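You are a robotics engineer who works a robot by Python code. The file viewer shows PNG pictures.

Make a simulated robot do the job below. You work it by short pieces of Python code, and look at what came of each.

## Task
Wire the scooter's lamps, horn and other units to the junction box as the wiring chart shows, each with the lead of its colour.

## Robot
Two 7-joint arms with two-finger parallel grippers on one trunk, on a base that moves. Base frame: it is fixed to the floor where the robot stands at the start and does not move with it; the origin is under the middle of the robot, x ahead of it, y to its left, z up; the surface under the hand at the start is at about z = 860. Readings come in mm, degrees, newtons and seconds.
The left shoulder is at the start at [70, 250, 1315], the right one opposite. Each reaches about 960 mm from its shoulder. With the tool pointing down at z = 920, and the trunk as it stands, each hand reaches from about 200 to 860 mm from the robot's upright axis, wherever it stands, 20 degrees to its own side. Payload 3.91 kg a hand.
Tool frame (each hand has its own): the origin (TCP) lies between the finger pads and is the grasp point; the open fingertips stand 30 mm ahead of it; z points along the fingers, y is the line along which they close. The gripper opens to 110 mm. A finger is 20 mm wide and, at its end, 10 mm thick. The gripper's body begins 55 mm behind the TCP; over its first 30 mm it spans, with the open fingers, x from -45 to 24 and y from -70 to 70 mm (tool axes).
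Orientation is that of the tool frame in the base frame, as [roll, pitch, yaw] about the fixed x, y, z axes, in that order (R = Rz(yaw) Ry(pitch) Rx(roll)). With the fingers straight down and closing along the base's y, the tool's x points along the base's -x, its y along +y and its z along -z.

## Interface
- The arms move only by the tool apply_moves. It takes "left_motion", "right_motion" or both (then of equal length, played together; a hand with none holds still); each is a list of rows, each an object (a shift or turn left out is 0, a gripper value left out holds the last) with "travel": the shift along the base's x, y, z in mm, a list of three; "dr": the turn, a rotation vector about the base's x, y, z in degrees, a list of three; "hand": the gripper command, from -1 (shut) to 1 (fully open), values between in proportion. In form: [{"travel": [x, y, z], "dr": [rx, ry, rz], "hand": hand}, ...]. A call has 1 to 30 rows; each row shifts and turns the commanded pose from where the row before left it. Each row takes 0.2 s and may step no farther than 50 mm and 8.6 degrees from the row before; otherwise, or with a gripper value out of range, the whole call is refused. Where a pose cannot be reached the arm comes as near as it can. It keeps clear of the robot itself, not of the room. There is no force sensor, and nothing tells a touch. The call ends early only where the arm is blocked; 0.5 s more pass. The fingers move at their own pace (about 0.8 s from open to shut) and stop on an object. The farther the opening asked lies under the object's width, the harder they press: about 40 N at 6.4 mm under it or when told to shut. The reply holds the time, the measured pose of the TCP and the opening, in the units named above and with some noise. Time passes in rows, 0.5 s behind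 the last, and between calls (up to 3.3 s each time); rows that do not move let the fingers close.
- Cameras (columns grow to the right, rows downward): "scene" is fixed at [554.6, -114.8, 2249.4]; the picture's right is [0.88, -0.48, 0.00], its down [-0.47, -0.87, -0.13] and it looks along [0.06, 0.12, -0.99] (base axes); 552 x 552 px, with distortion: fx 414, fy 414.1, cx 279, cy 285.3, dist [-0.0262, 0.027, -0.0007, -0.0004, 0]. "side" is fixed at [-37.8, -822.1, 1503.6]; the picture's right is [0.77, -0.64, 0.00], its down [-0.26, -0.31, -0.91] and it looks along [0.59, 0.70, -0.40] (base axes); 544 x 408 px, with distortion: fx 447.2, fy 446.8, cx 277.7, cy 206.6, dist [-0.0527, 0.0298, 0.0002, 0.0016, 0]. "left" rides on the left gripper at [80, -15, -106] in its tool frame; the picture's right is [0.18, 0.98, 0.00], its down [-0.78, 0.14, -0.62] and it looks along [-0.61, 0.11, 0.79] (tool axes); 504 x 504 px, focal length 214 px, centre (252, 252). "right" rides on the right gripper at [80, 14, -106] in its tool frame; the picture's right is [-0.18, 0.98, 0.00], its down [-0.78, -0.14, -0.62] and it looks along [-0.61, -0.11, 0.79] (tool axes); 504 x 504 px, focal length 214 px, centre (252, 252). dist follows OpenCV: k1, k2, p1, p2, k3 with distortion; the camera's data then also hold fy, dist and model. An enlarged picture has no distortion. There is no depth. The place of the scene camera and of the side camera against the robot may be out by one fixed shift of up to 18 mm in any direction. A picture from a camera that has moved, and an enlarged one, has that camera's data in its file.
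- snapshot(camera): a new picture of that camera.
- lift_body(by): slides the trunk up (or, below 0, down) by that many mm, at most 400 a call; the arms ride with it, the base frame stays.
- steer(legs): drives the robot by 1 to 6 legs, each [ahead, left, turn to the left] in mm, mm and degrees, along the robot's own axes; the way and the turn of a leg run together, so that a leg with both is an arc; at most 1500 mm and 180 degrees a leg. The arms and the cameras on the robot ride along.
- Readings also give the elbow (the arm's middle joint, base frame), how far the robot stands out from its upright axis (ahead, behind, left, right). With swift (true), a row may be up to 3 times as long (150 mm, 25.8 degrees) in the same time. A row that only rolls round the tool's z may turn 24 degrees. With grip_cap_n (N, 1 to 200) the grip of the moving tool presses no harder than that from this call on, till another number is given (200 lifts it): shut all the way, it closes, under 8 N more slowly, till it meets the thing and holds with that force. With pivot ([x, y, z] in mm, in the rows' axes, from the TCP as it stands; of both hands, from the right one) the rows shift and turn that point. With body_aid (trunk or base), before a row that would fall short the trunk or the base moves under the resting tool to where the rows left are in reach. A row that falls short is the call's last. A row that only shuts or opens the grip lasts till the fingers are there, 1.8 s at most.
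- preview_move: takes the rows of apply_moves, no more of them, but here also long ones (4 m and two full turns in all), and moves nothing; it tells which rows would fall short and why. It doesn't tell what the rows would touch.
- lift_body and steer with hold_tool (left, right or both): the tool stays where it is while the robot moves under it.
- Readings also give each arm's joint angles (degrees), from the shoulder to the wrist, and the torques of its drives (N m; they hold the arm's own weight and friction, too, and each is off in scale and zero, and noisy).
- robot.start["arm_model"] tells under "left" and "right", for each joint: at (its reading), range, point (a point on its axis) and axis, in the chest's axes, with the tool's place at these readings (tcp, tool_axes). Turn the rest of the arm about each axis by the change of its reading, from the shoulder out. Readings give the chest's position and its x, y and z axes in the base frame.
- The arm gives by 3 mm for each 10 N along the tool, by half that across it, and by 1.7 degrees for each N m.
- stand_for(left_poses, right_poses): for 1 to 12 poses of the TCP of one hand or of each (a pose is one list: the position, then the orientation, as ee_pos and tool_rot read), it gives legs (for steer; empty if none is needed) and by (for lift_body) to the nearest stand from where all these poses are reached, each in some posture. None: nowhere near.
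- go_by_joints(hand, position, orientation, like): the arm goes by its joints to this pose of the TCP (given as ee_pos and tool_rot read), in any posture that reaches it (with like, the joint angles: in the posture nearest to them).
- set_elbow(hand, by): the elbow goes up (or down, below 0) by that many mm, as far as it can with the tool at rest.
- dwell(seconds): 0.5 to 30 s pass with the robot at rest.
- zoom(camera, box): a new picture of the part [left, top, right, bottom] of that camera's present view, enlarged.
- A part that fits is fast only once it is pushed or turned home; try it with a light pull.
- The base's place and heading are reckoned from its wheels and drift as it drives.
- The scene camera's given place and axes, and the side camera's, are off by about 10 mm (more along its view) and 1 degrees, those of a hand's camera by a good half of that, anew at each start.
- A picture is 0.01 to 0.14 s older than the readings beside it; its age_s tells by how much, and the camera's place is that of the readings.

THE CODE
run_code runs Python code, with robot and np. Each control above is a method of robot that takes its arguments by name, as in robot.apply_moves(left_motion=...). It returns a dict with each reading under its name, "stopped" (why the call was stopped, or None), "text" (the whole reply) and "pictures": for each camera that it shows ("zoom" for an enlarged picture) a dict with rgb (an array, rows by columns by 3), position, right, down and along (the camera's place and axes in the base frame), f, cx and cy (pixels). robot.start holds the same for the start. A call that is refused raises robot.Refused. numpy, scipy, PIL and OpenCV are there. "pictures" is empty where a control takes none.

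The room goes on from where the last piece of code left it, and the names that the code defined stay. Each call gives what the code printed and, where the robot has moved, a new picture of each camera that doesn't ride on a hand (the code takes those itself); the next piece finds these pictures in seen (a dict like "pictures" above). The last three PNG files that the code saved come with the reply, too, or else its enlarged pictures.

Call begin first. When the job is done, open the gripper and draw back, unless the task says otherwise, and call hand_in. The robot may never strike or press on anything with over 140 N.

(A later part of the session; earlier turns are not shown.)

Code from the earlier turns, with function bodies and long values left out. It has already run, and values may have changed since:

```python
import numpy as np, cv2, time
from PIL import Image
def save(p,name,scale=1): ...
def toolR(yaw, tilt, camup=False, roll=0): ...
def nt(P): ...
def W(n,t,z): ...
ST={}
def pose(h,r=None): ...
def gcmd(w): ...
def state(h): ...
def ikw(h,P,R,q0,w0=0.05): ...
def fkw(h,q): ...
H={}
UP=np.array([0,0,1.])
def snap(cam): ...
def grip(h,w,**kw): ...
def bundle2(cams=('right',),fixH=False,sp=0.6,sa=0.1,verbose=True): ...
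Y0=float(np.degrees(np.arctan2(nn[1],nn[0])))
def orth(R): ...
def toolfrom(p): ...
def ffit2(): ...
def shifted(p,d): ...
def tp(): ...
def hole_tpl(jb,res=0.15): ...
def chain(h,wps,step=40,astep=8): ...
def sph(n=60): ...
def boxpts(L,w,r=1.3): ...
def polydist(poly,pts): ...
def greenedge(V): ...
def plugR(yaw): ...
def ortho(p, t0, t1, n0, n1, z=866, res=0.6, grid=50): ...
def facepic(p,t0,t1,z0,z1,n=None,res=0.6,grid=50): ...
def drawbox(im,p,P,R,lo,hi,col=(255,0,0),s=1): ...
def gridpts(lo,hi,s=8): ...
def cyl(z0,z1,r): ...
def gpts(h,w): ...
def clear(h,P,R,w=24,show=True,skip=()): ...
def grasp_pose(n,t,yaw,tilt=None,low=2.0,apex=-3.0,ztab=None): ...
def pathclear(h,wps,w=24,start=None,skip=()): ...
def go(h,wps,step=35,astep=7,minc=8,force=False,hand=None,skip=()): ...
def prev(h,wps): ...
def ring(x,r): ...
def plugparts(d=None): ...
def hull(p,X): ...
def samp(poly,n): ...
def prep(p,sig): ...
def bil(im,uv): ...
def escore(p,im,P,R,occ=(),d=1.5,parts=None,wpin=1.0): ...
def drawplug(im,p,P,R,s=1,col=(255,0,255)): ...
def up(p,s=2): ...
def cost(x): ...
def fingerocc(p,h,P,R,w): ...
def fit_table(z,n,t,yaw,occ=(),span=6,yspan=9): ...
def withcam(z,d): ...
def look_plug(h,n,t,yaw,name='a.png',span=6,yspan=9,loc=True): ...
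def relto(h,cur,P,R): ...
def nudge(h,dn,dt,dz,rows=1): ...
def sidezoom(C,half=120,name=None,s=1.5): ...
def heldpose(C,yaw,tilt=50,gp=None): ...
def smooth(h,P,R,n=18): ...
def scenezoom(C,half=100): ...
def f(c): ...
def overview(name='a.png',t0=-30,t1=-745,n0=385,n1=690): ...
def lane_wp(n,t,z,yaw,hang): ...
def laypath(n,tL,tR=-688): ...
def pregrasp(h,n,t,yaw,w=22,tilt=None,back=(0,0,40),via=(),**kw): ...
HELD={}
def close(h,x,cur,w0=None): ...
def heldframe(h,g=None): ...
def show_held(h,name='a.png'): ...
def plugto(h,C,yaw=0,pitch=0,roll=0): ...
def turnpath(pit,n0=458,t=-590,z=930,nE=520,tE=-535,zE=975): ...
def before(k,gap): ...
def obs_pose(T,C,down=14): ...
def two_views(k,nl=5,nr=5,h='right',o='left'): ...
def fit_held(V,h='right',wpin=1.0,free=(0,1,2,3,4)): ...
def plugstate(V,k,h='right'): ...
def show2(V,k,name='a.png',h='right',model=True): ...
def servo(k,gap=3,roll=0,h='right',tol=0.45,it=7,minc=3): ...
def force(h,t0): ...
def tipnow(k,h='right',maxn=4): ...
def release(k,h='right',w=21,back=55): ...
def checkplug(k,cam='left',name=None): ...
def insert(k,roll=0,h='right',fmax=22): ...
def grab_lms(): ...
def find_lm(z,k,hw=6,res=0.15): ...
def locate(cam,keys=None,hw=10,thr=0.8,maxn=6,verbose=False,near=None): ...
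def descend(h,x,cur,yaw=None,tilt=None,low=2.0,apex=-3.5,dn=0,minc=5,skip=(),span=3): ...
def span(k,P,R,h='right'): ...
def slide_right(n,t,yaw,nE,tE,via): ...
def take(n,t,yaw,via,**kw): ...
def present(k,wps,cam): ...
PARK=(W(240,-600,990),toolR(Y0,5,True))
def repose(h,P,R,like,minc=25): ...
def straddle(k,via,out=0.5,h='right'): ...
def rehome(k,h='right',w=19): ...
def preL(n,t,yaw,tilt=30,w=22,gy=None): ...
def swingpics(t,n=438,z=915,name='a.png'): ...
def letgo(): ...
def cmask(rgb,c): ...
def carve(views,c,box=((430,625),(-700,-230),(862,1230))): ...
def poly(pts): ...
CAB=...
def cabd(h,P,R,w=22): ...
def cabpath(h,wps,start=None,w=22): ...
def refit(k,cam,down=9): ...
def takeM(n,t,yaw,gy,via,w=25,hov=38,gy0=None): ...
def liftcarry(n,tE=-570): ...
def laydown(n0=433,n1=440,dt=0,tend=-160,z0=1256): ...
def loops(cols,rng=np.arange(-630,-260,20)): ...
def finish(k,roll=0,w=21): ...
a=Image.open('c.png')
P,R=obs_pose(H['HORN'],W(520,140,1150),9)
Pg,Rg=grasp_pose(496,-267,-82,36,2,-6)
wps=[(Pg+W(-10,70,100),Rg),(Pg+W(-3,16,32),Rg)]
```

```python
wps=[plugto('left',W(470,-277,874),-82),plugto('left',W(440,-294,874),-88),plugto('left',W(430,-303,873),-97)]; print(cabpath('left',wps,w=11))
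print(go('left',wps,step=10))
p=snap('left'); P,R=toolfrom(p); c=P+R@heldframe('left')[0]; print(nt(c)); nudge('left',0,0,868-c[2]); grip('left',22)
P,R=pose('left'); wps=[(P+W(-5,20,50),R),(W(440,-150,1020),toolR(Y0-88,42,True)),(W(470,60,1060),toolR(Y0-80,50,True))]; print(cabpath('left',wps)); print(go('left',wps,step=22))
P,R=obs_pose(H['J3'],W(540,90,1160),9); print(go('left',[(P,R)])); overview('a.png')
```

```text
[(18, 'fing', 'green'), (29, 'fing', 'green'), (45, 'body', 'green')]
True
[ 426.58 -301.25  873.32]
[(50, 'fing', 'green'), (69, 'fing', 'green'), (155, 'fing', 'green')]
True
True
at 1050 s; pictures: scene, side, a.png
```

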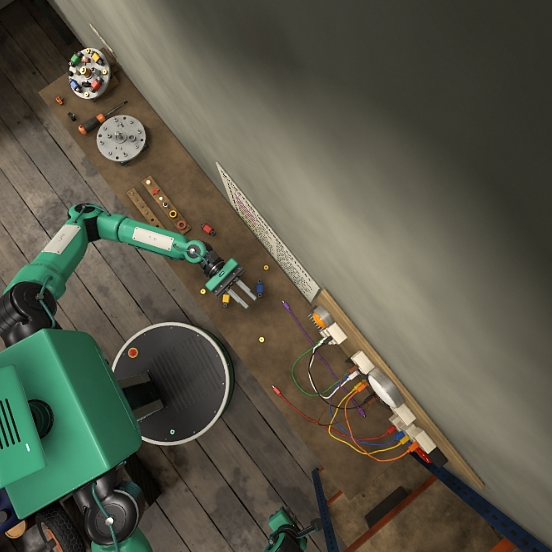

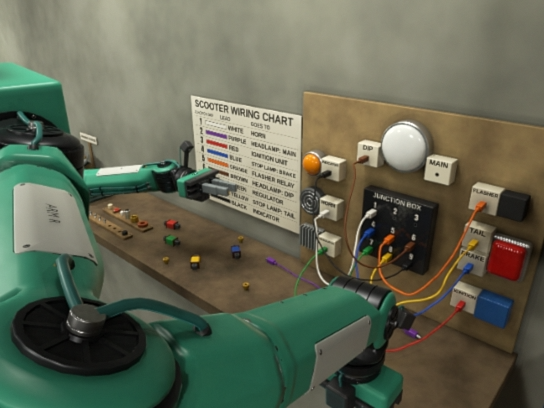

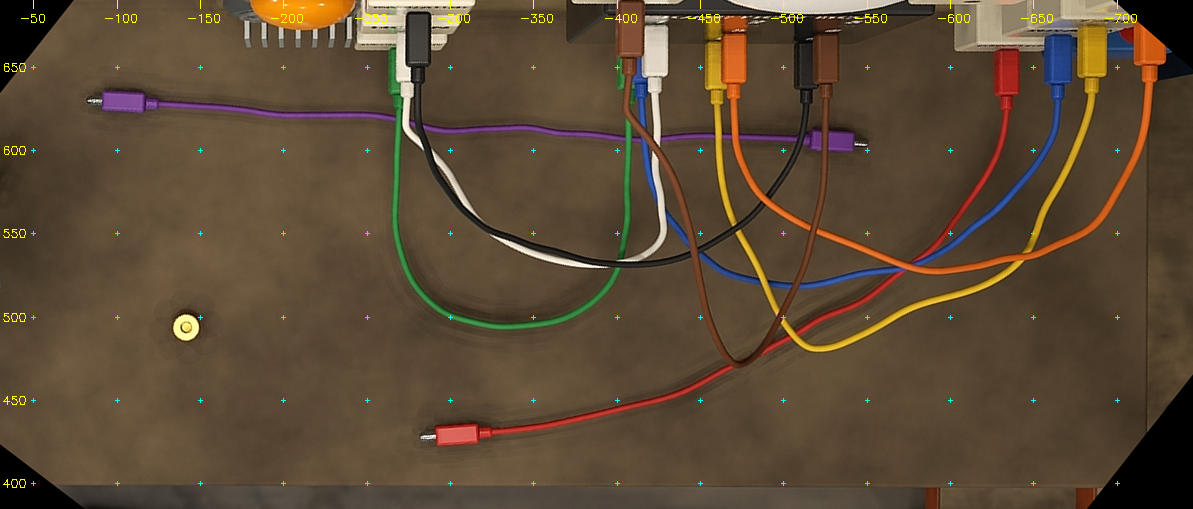

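```python
via=[(W(320,-520,1050),toolR(Y0+35,18,True)),(W(385,-390,1010),toolR(Y0+72,44,True))]
ok=takeM(429,-304,94,80,via,w=26); print(ok)
wps=[plugto('right',W(425,-330,915),74),plugto('right',W(415,-430,975),64),plugto('right',W(425,-510,1070),45),plugto('right',W(470,-528,1130),22),plugto('right',W(540,-505,1130),5),plugto('right',W(590,-488,1108),0)]
c=cabpath('right',wps+[plugto('right',before('J3',18)),plugto('right',before('J3',-10))],w=11); print(c,[span('IGN',*w) for w in wps], pathclear('right',wps,11))
q=np.array(ST['right_joint angles'])
for P,R in wps:
    q,e,m=ikw('right',P,R,q,0.2); print(q.round(0),round(e,1),round(m,1))
```

```text
[(142, 'cam', 'brown'), (52, 'body', 'brown'), (38, 'wrist', 'brown')]
right nt [ 424.4 -330.   929.3] rot [-179.6  -50.1   88.8] w 25.9 q [  66.   67. -101.  105.  -48.   38.  -88.] elb [ 124. -639. 1239.] chest [3.9, -1.9, 1316.4]
plug [ 428.77 -304.57   93.98] score 53.1 tool [ 423.82 -331.77  930.2 ] loc [] [0. 0. 0.]
plug [ 428.89 -304.53   93.94] score 51.3 tool [ 425.28 -324.34  901.28] loc [] [0. 0. 0.]
plug [ 427.81 -304.07   93.93] score 50.0 tool [ 424.12 -323.51  890.28] loc [] [0. 0. 0.]
grasp err [-0.2   0.31  0.54]
width 11.0
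held [-5.36  0.   30.39 40.12  0.    0.  ]
True
[(34, 'wrist', 'yellow'), (36, 'body', 'yellow'), (57, 'fing', 'yellow'), (81, 'fing', 'brown'), (75, 'body', 'brown'), (30, 'body', 'brown'), (26, 'body', 'brown'), (28, 'body', 'brown')] [348, 291, 290, 299, 273, 250] {'fing': (52.1, 'JB'), 'body': (43.6, 'table'), 'wrist': (80.1, 'table'), 'cam': (65.9, 'lamp')}
[  67.   71. -103.  107.  -48.   35.  -86.] 0.2 37.0
[ 70.  84. -99. 107. -43.  41. -85.] 0.1 36.5
[ 75.  95. -91. 110. -49.  41. -65.] 0.5 33.7
[ 78.  95. -85. 116. -79.  35. -17.] 1.7 28.0
[  77.   83.  -82.  117. -117.   41.   31.] 1.7 27.0
[  75.   74.  -81.  112. -128.   45.   44.] 0.4 31.6
at 1058 s; pictures: scene, side, b.png, a.png
```

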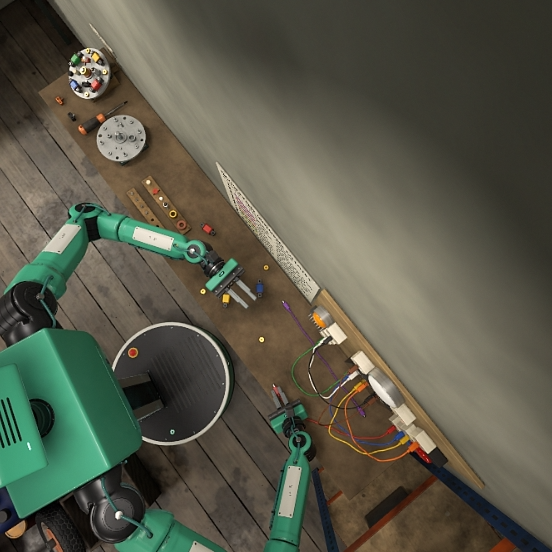

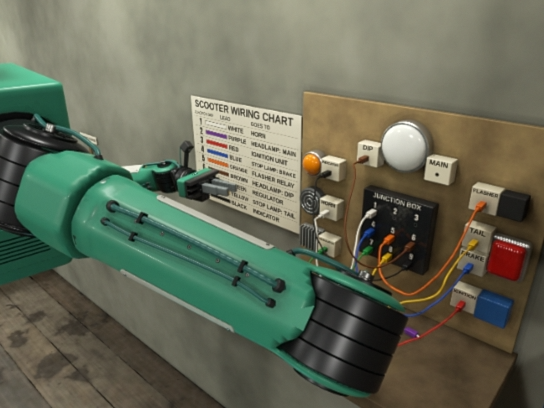

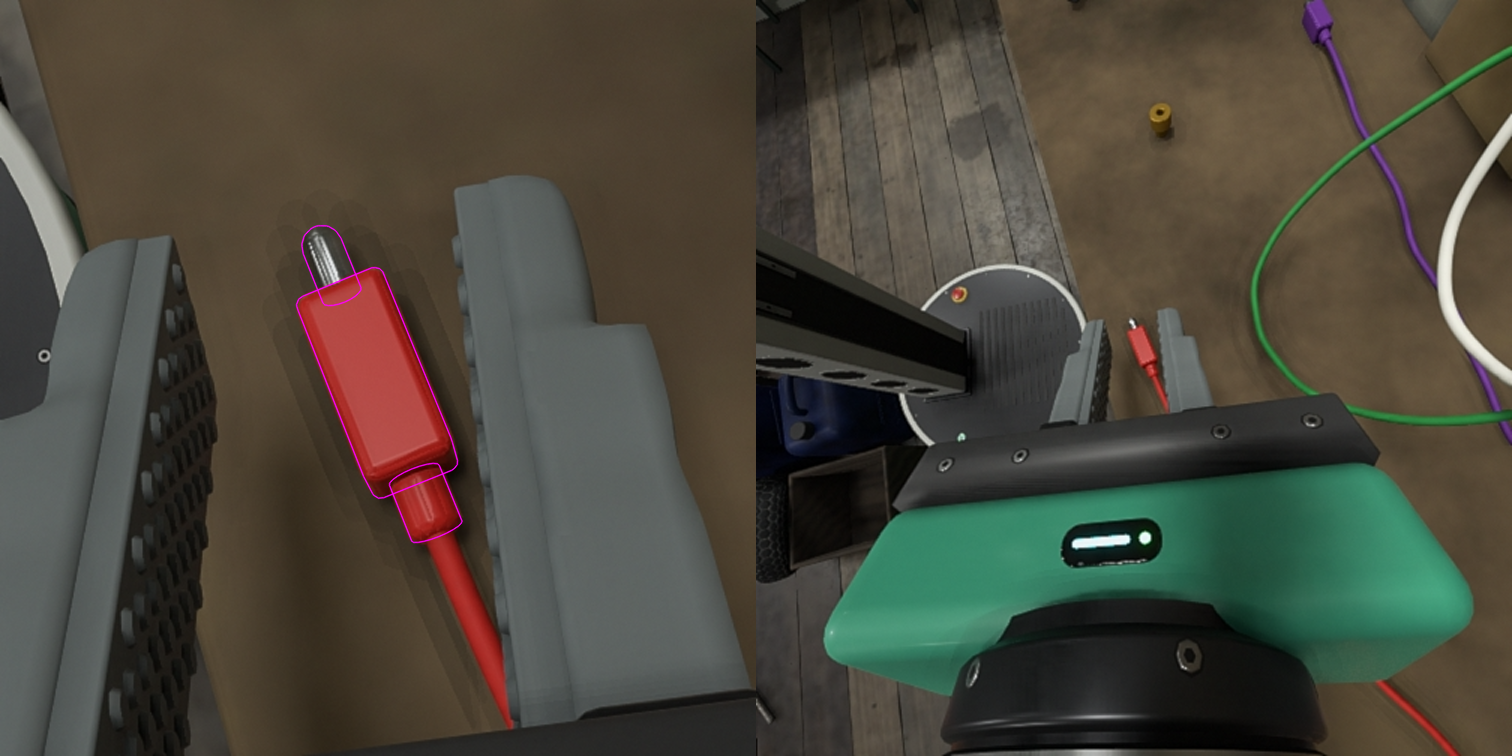

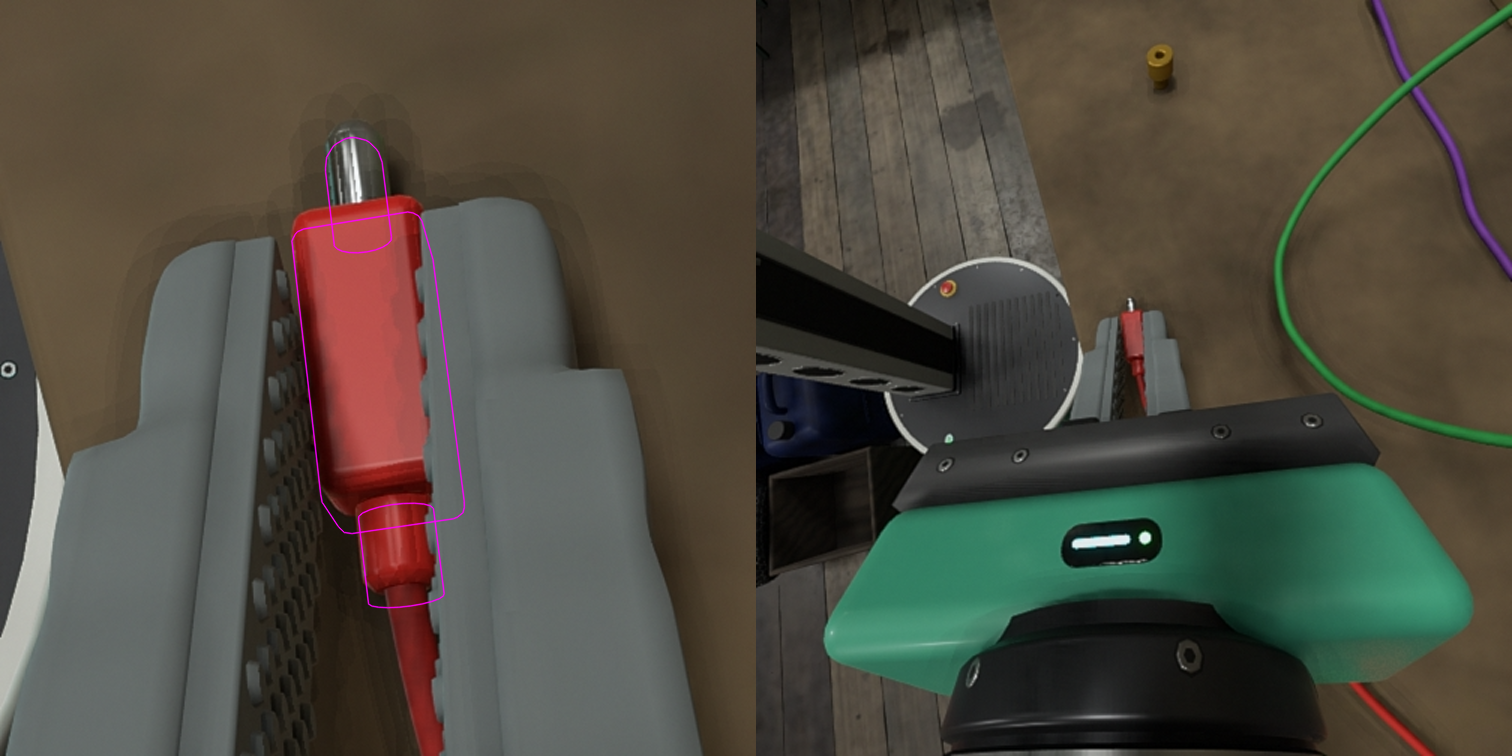

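```python
g,Rp=heldframe('right'); HELD['right'][:3]=g+Rp[:,0]*1.5
print(go('right',wps[:4],step=20)); state('right'); overview('a.png'); save(snap('left'),'b.png',1.5)
```

```text
True
right nt [ 451.9 -537.9 1152.4] rot [-179.9  -49.8   30.6] w 11.0 q [ 73.  95. -80. 117. -80.  34. -16.] elb [ -49. -654. 1324.] chest [3.1, -1.7, 1313.5]
at 1063 s; pictures: scene, side, a.png, b.png
```

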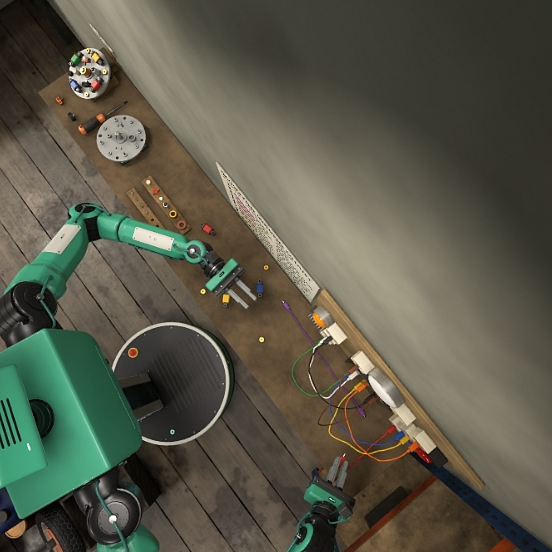

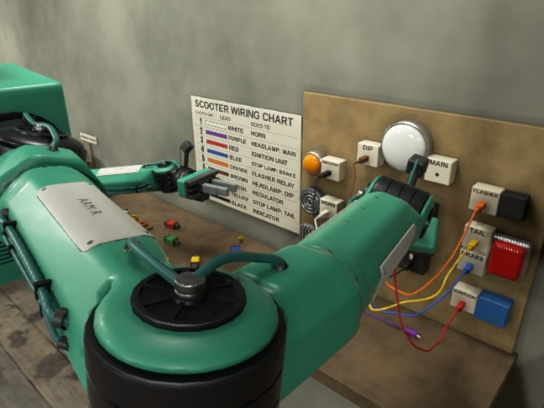

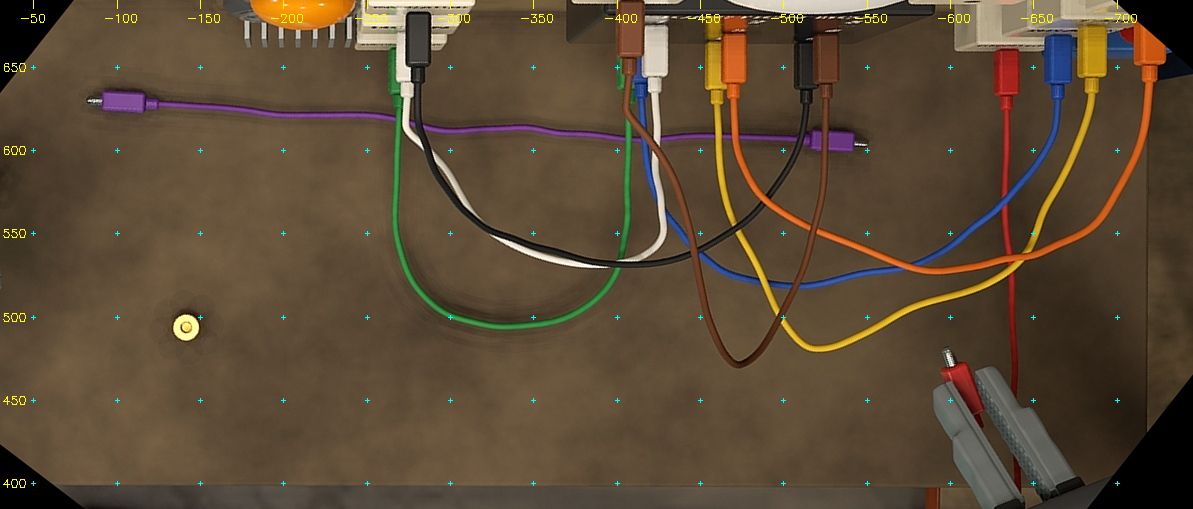

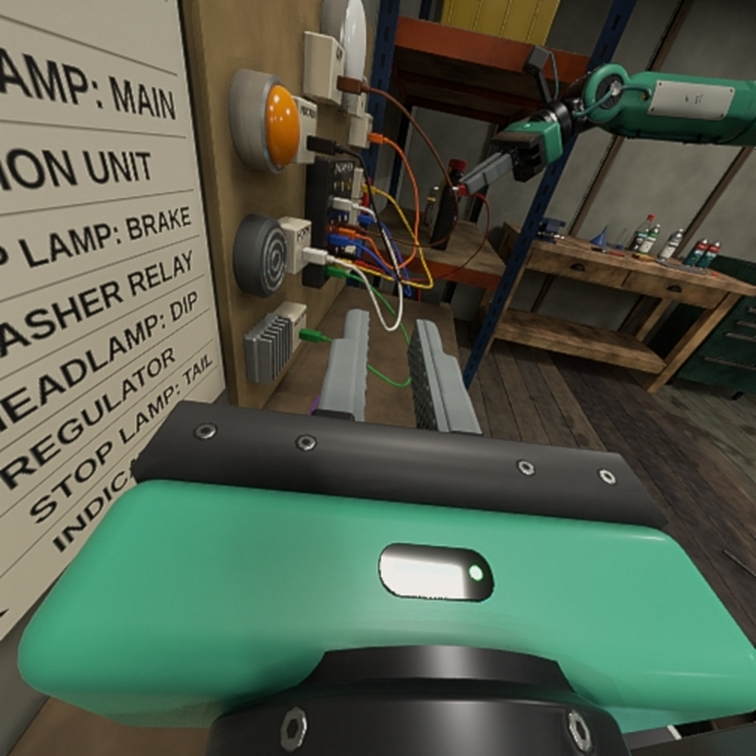

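```python
print(present('J3',wps[4:],W(520,-10,1150))); overview('a.png')
```

```text
right nt [ 591.6 -485.2 1114.2] rot [-179.8  -49.8    9.6] w 11.0 q [  75.   71.  -84.  109. -130.   42.   45.] elb [ 113. -649. 1282.] chest [4.5, 0.0, 1318.6]
True
left nt [ 526.5 -122.2 1073.8] rot [  1.4 -87.5 110.4] w 21.7 q [ 37.  34. -64. 109. -65.   6. -67.] elb [ 350.  410. 1047.] chest [4.1, -2.0, 1314.8]
held [-4.4   0.   31.54 40.12  0.    0.  ] -> [-4.64  0.04 31.86 40.98 -0.05  0.  ] 70.9
tip [-16.15  -3.17   0.22] 0.39 0.93 loc ['lJ3', 'lJ6', 'lJ2', 'lJ5', 'T1'] ['J3', 'lJ3', 'lJ6', 'T2', 'J2']
True
at 1067 s; pictures: scene, side, b.png, c.png, a.png
```

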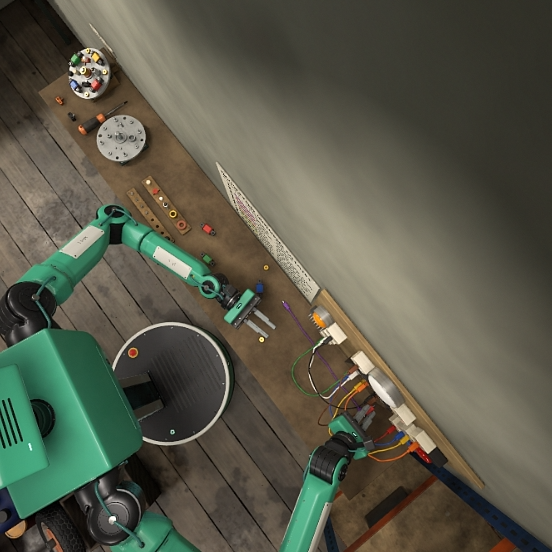

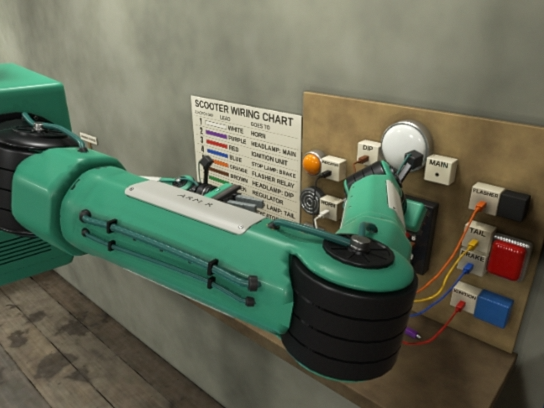

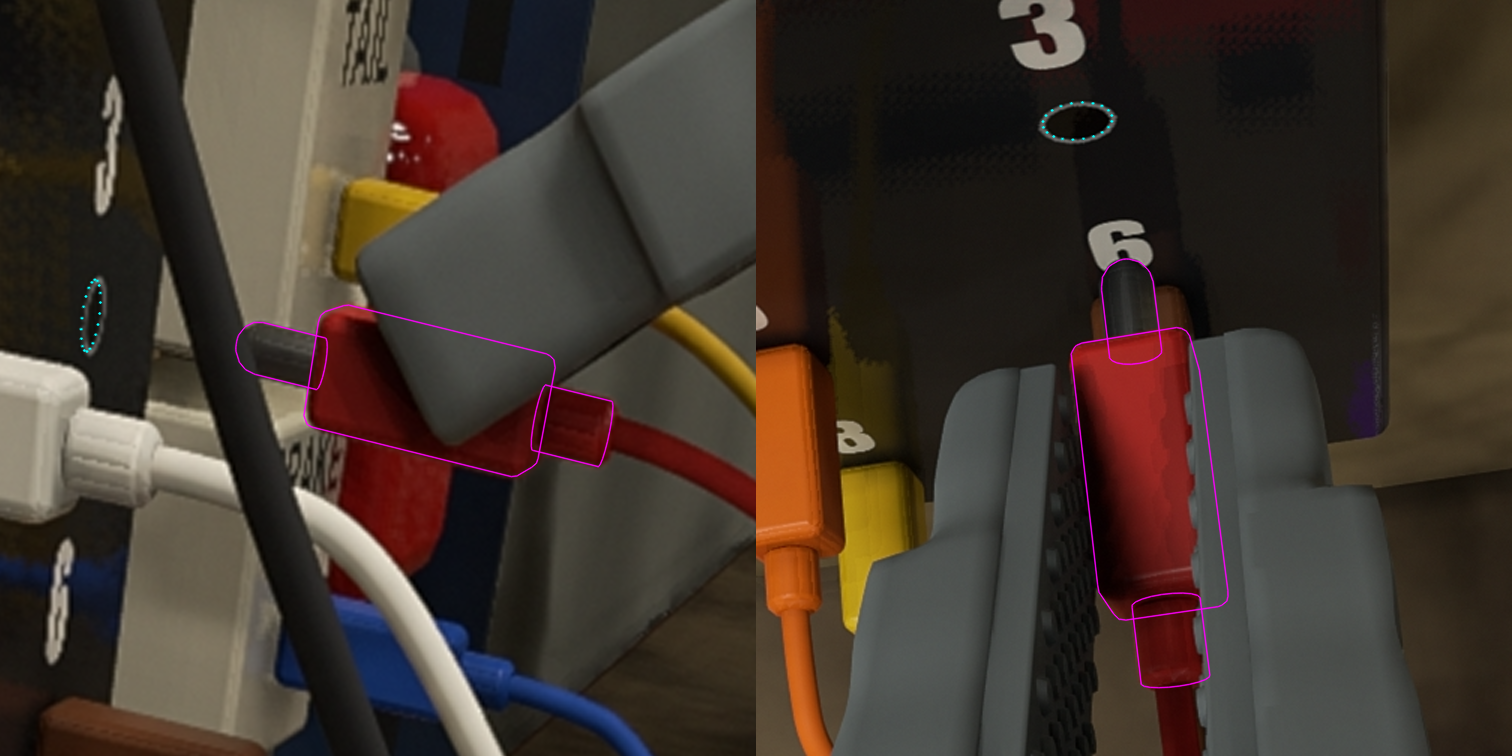

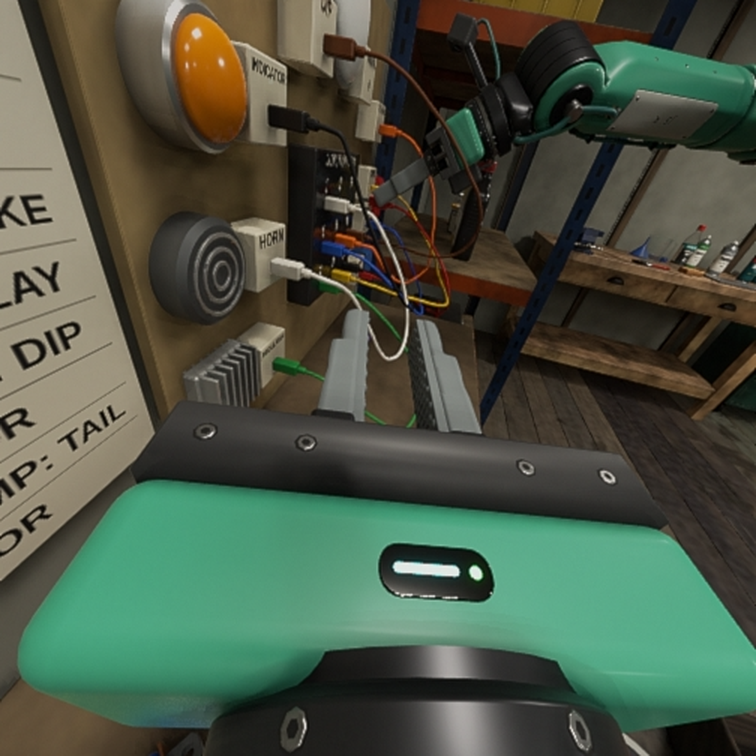

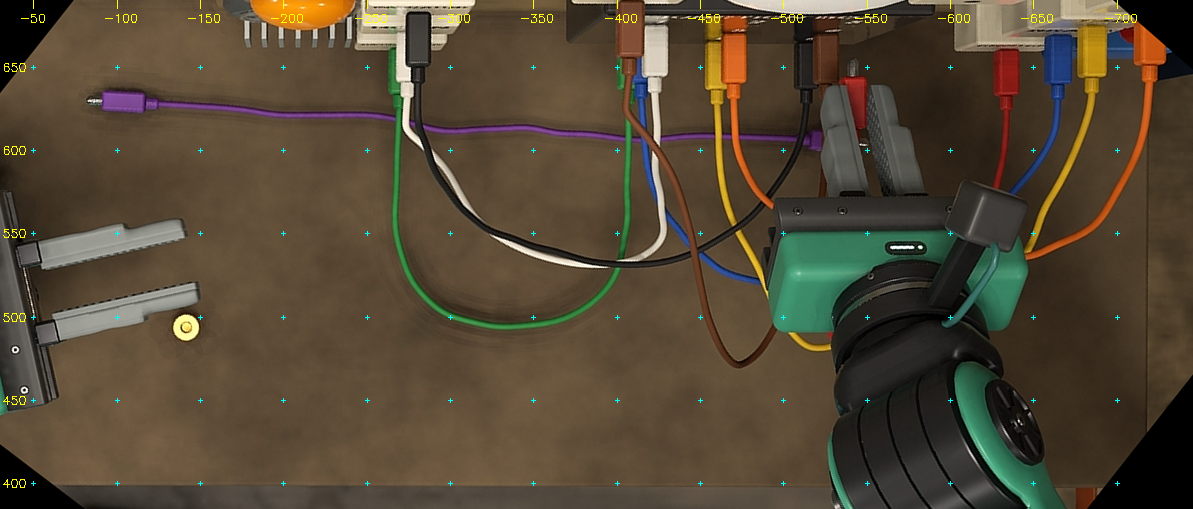

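```python
if finish('J3'):
    wps=[(W(490,-510,1220),toolR(Y0,45,True)),(W(370,-580,1170),toolR(Y0,28,True)),PARK]; print(cabpath('right',wps))
    print(go('right',wps)); state('right'); overview('c.png')
```

```text
servo [-16.5   -3.23   0.62] 0.43 0.93 ['J3', 'lJ3', 'lJ6', 'T2']
  servo [-4.72  2.8   0.77] -0.13 -0.26 ['J3', 'lJ3', 'T2', 'J2']
  servo [-3.94  1.16 -0.14] -0.08 -0.21 ['J3', 'lJ3', 'T2', 'J2']
  servo [-4.43 -0.72 -0.11] -0.02 -0.18 ['J3', 'lJ3', 'T2', 'J2']
  near [-2.8  -0.66 -0.27] ['J3', 'lJ3', 'T2', 'J2']
  near [-0.57 -0.51  0.44] ['lJ3', 'T2', 'J2', 'lJ2']
  push [ 1.32  0.   -0.25] -0.1 -0.5 F [ 2.7 -0.8  2.4] 4
  push [ 2.8  -0.02 -0.1 ] -0.0 -0.7 F [ 4.9 -0.4  3.2] 4
  push [ 3.99  0.02 -0.25] -0.2 -0.7 F [4.7 1.  2.6] 4
  push [ 4.98  0.06 -0.4 ] -0.2 -0.9 F [10.2  0.2  2.4] 4
  push [ 8.43  0.07 -0.48] -0.1 -1.0 F [9.  0.1 3.2] 4
  push [ 9.62 -0.04 -0.17] -0.0 -0.9 F [11.9 -1.1  3.2] 4
  home [ 9.65 -0.04 -0.2 ] F [15.4 -1.5  2.7]
  pull [ 9.64 -0.01 -0.19] F [-4.9  0.2  3. ] back 8.8
  rest F [-1.   0.2  2.7]
OK True
tip [ 9.54 -0.04 -0.08] -0.14 -0.31 loc ['lJ3', 'lJ6', 'lJ2', 'lJ5', 'T1'] ['lJ3', 'T2', 'J2', 'lJ2', 'lJ5']
[(38, 'body', 'brown'), (108, 'fing', 'brown'), (165, 'fing', 'orange')]
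err [-0.1 -4.1  0.3]
True
right nt [ 239.9 -604.1  990.3] rot [180.   -5.3   8.9] w 20.7 q [  70.  105.  -97.  121. -100.   60.    9.] elb [-114. -632. 1337.] chest [3.4, -2.3, 1311.7]
at 1082 s; pictures: scene, side, a.png, b.png, c.png
```

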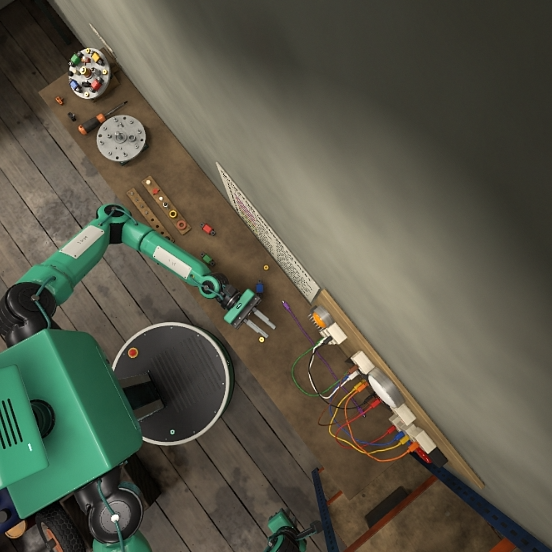

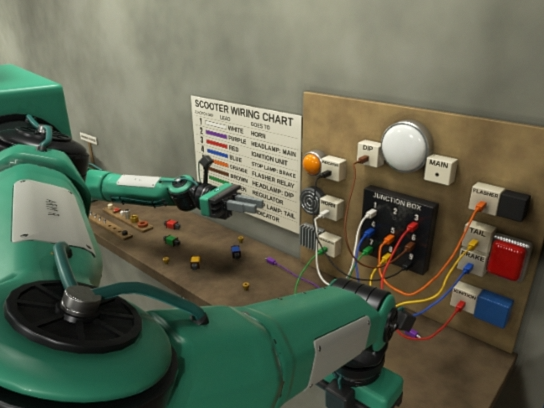

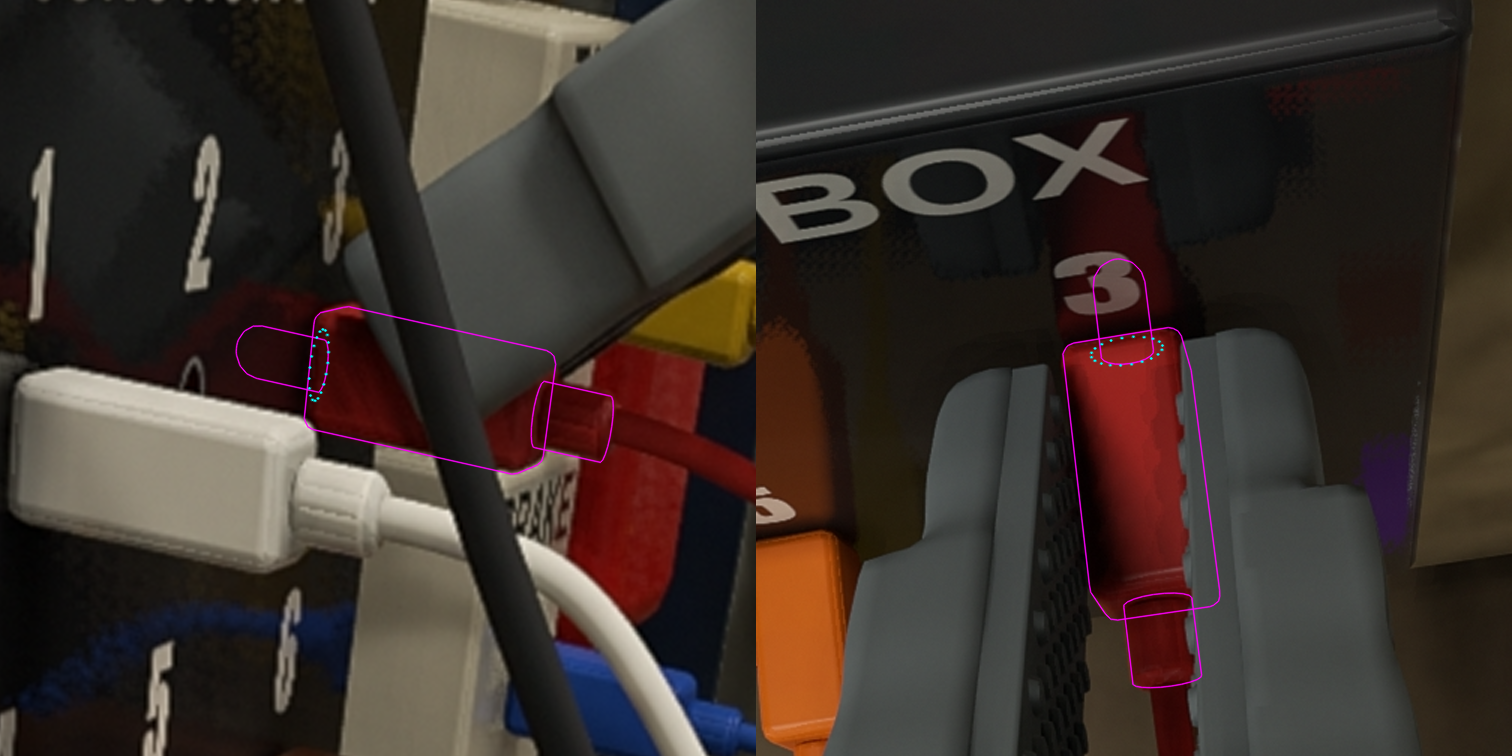

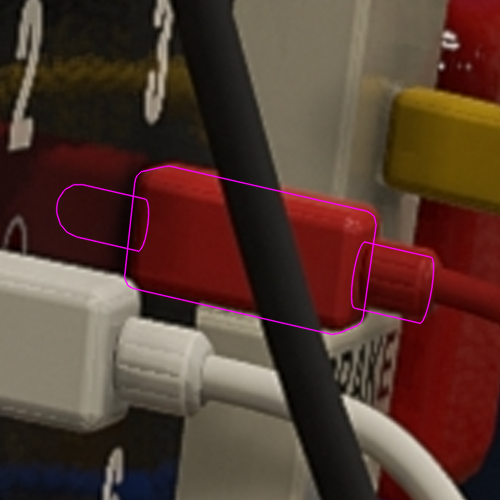

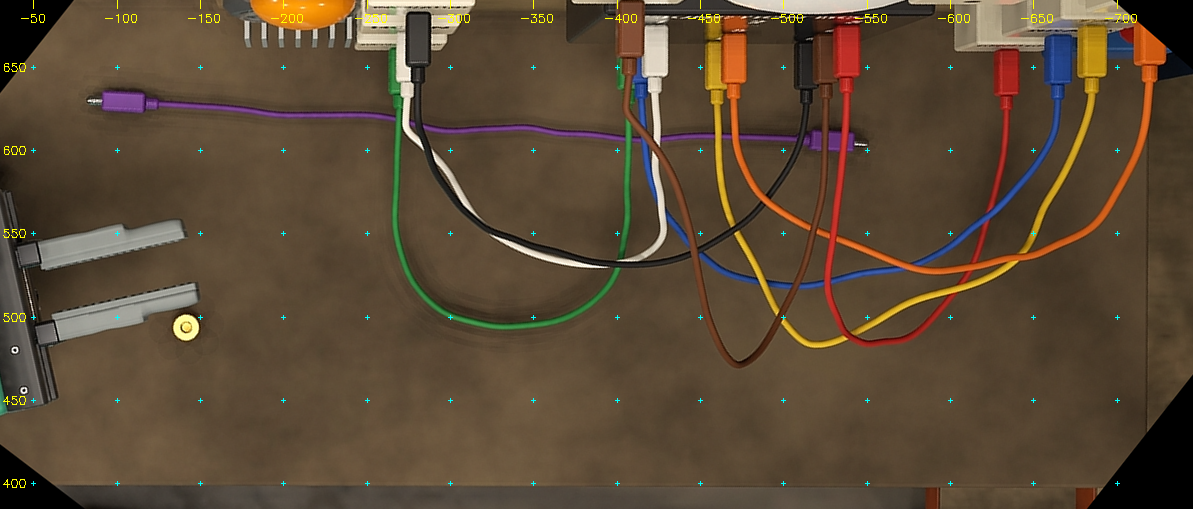

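```python
CAB['red']=poly([(618,-484,1092),(570,-482,1075),(520,-488,1040),(490,-510,1000),(490,-545,955),(520,-580,930),(570,-600,938),(618,-606,954)])
P,R=obs_pose(H['HORN'],W(520,140,1150),9); print(go('left',[(P,R)]))
print(repose('left',W(510,110,1100),toolR(Y0-88,40,True),[55,62,-70,120,-75,45,-15]))
q0=np.array(ST['left_joint angles'])
for tilt in (30,38):
    for gy in (-90,-78,-68,-58):
        Pg,Rg=grasp_pose(629,-104,gy,tilt,2.5,-4); o=clear('left',Pg,Rg,26,False); q,e,m=ikw('left',Pg,Rg,[56,34,-80,97,-110,49,-15],0.2); _,_,pts=fkw('left',q)
        print(tilt,gy,o,round(e,1),round(m),[nt(p).round(0) for p in (pts[3],pts[5])])
```

```text
True
repose [ 63.  65. -69. 123. -84.  56. -28.] 0.1 21 (124.0, 'wall')
left nt [ 510.   111.5 1099.8] rot [179.9 -40.  -79. ] w 21.7 q [ 61.  65. -68. 123. -84.  56. -28.] elb [ 330.  559. 1233.] chest [3.5, -0.7, 1315.5]
True
30 -90 {'fing': (37.0, 'wall'), 'body': (5.0, 'wall'), 'wrist': (3.5, 'wall'), 'cam': (32.0, 'wall')} 0.6 46 [array([ 450.,  319., 1125.]), array([ 628.,    1., 1059.])]
30 -78 {'fing': (36.7, 'wall'), 'body': (9.9, 'wall'), 'wrist': (26.0, 'wall'), 'cam': (26.0, 'wall')} 0.2 47 [array([ 447.,  327., 1123.]), array([ 607.,   -1., 1059.])]
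30 -68 {'fing': (37.5, 'wall'), 'body': (15.8, 'wall'), 'wrist': (43.0, 'wall'), 'cam': (22.3, 'wall')} 0.3 44 [array([ 442.,  329., 1115.]), array([ 590.,   -6., 1059.])]
30 -58 {'fing': (38.4, 'wall'), 'body': (23.2, 'wall'), 'wrist': (55.7, 'wall'), 'cam': (20.0, 'wall')} 0.6 35 [array([ 434.,  326., 1102.]), array([ 574.,  -14., 1059.])]
38 -90 {'fing': (37.0, 'wall'), 'body': (5.0, 'wall'), 'wrist': (3.5, 'wall'), 'cam': (32.0, 'wall')} 0.7 48 [array([ 435.,  337., 1108.]), array([ 628.,   27., 1043.])]
38 -78 {'fing': (37.6, 'wall'), 'body': (12.5, 'wall'), 'wrist': (31.6, 'wall'), 'cam': (31.1, 'wall')} 0.2 50 [array([ 433.,  348., 1110.]), array([ 602.,   25., 1043.])]
38 -68 {'fing': (35.0, 'trB'), 'body': (18.9, 'trB'), 'wrist': (51.6, 'wall'), 'cam': (31.5, 'wall')} 0.4 42 [array([ 425.,  350., 1099.]), array([ 580.,   18., 1043.])]
38 -58 {'fing': (32.4, 'trB'), 'body': (18.9, 'trB'), 'wrist': (62.7, 'trB'), 'cam': (32.9, 'wall')} 0.8 29 [array([ 411.,  345., 1078.]), array([ 560.,    8., 1043.])]
at 1086 s; pictures: scene, side
```

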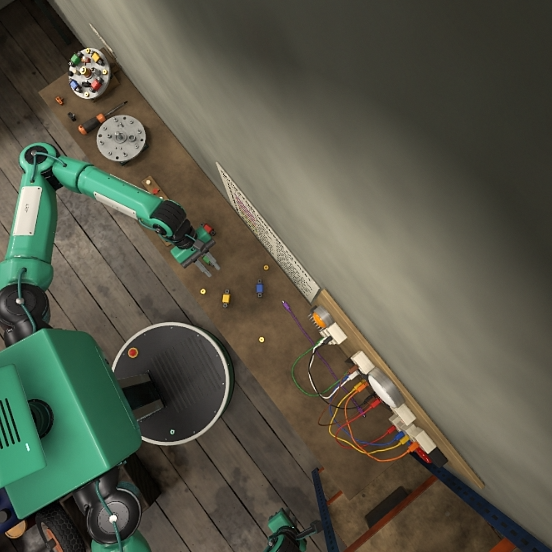

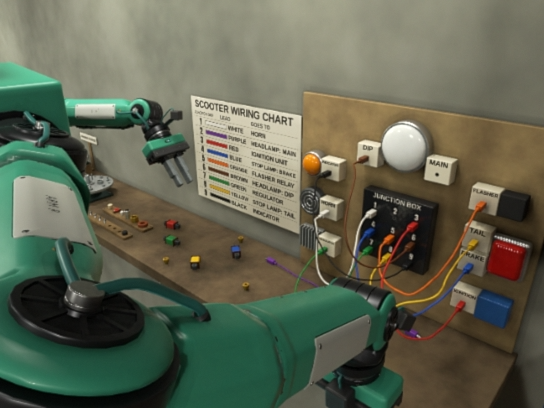

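```python
Pg,Rg=grasp_pose(629,-104,-66,35,2.5,-3)
wps=[(Pg+W(-50,30,120),Rg),(Pg+W(-4,6,38),Rg)]; print(pathclear('left',wps,29))
if go('left',wps,hand=gcmd(29)):
    state('left'); r=look_plug('left',629,-104,88,loc=False,name='b.png'); scenezoom(W(630,-70,930),50)
    Image.fromarray(up(scenezoom(W(630,-70,930),50),1.3)).save('c.png')
```

```text
{'fing': (40.9, 'wall'), 'body': (23.9, 'wall'), 'wrist': (55.5, 'wall'), 'cam': (31.6, 'wall')}
err [ 3.6 -1.8  1.1]
left nt [623.7 -88.9 932.7] rot [-179.6  -35.   -57.1] w 28.6 q [  57.   28.  -78.   92. -123.   51.    7.] elb [ 441.  356. 1126.] chest [3.5, -1.4, 1317.4]
plug [ 627.56 -104.65   86.78] score 55.1 tool [623.27 -89.41 933.78] loc [] [0. 0. 0.]
at 1089 s; pictures: scene, side, b.png, c.png
```

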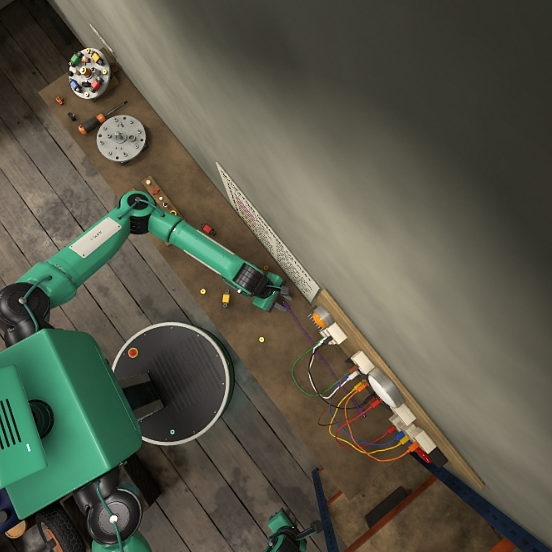

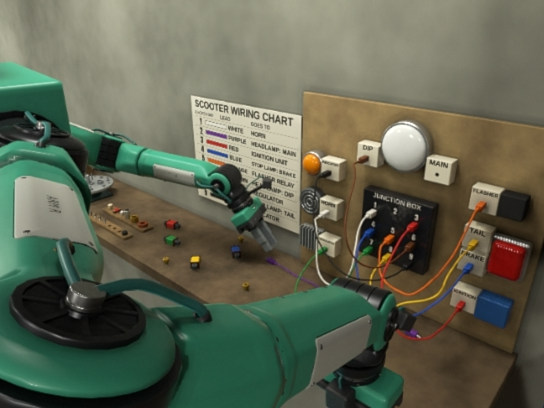

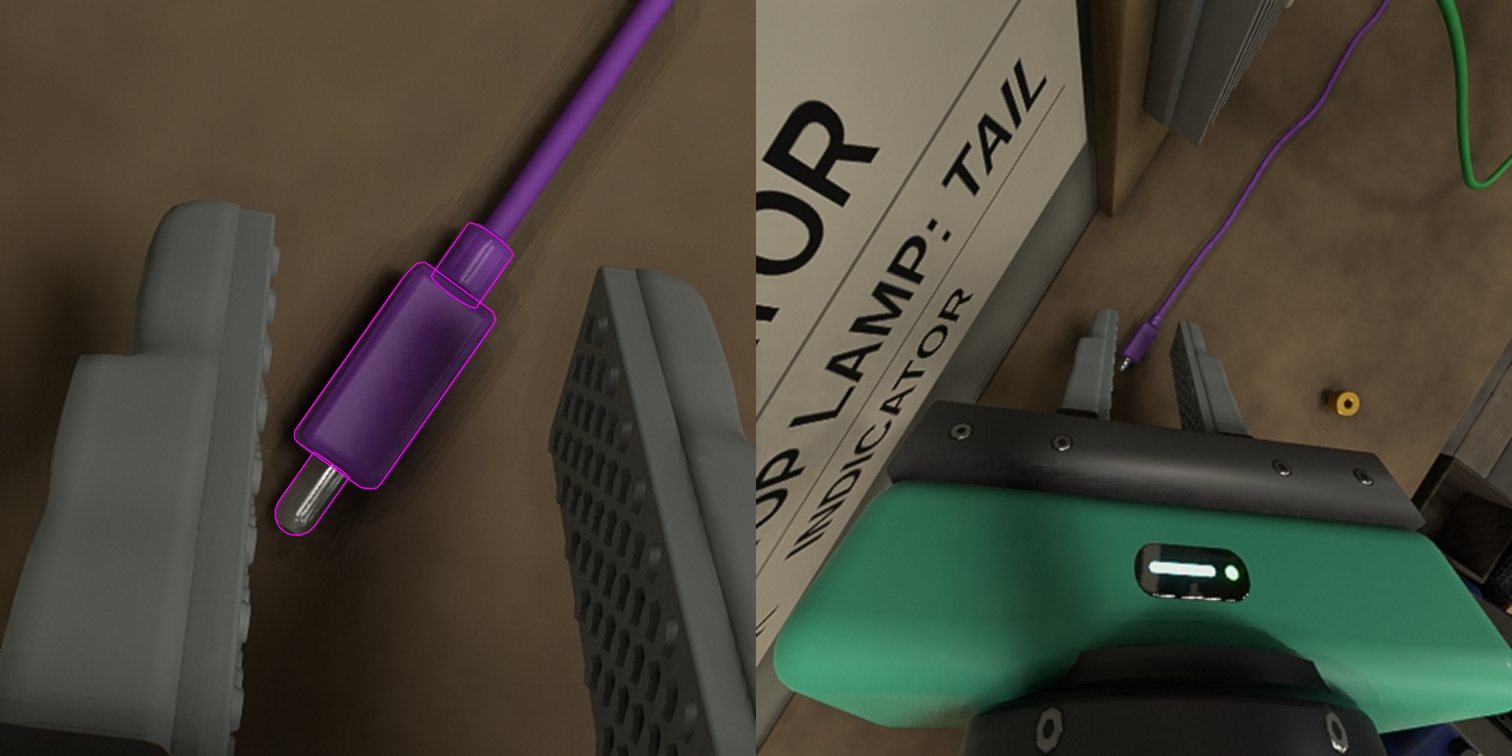

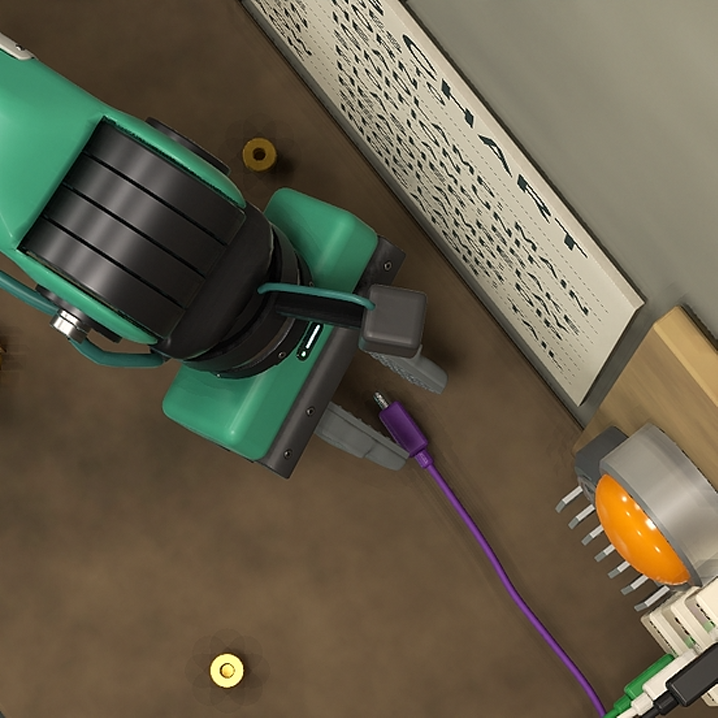

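```python
r=descend('left',*r,yaw=-70,tilt=35,low=2.2,apex=-3); close('left',*r); show_held('left','b.png')
```

```text
plug [ 626.74 -104.45   86.71] score 56.9 tool [621.52 -92.18 902.78] loc [] [0. 0. 0.]
plug [ 626.87 -105.48   86.79] score 55.5 tool [622.28 -94.07 893.27] loc [] [0. 0. 0.]
grasp err [-0.48  0.12 -0.04]
width 10.5
held [-5.32  0.   28.88 54.83  0.    0.  ]
at 1094 s; pictures: scene, side, a.png, b.png
```

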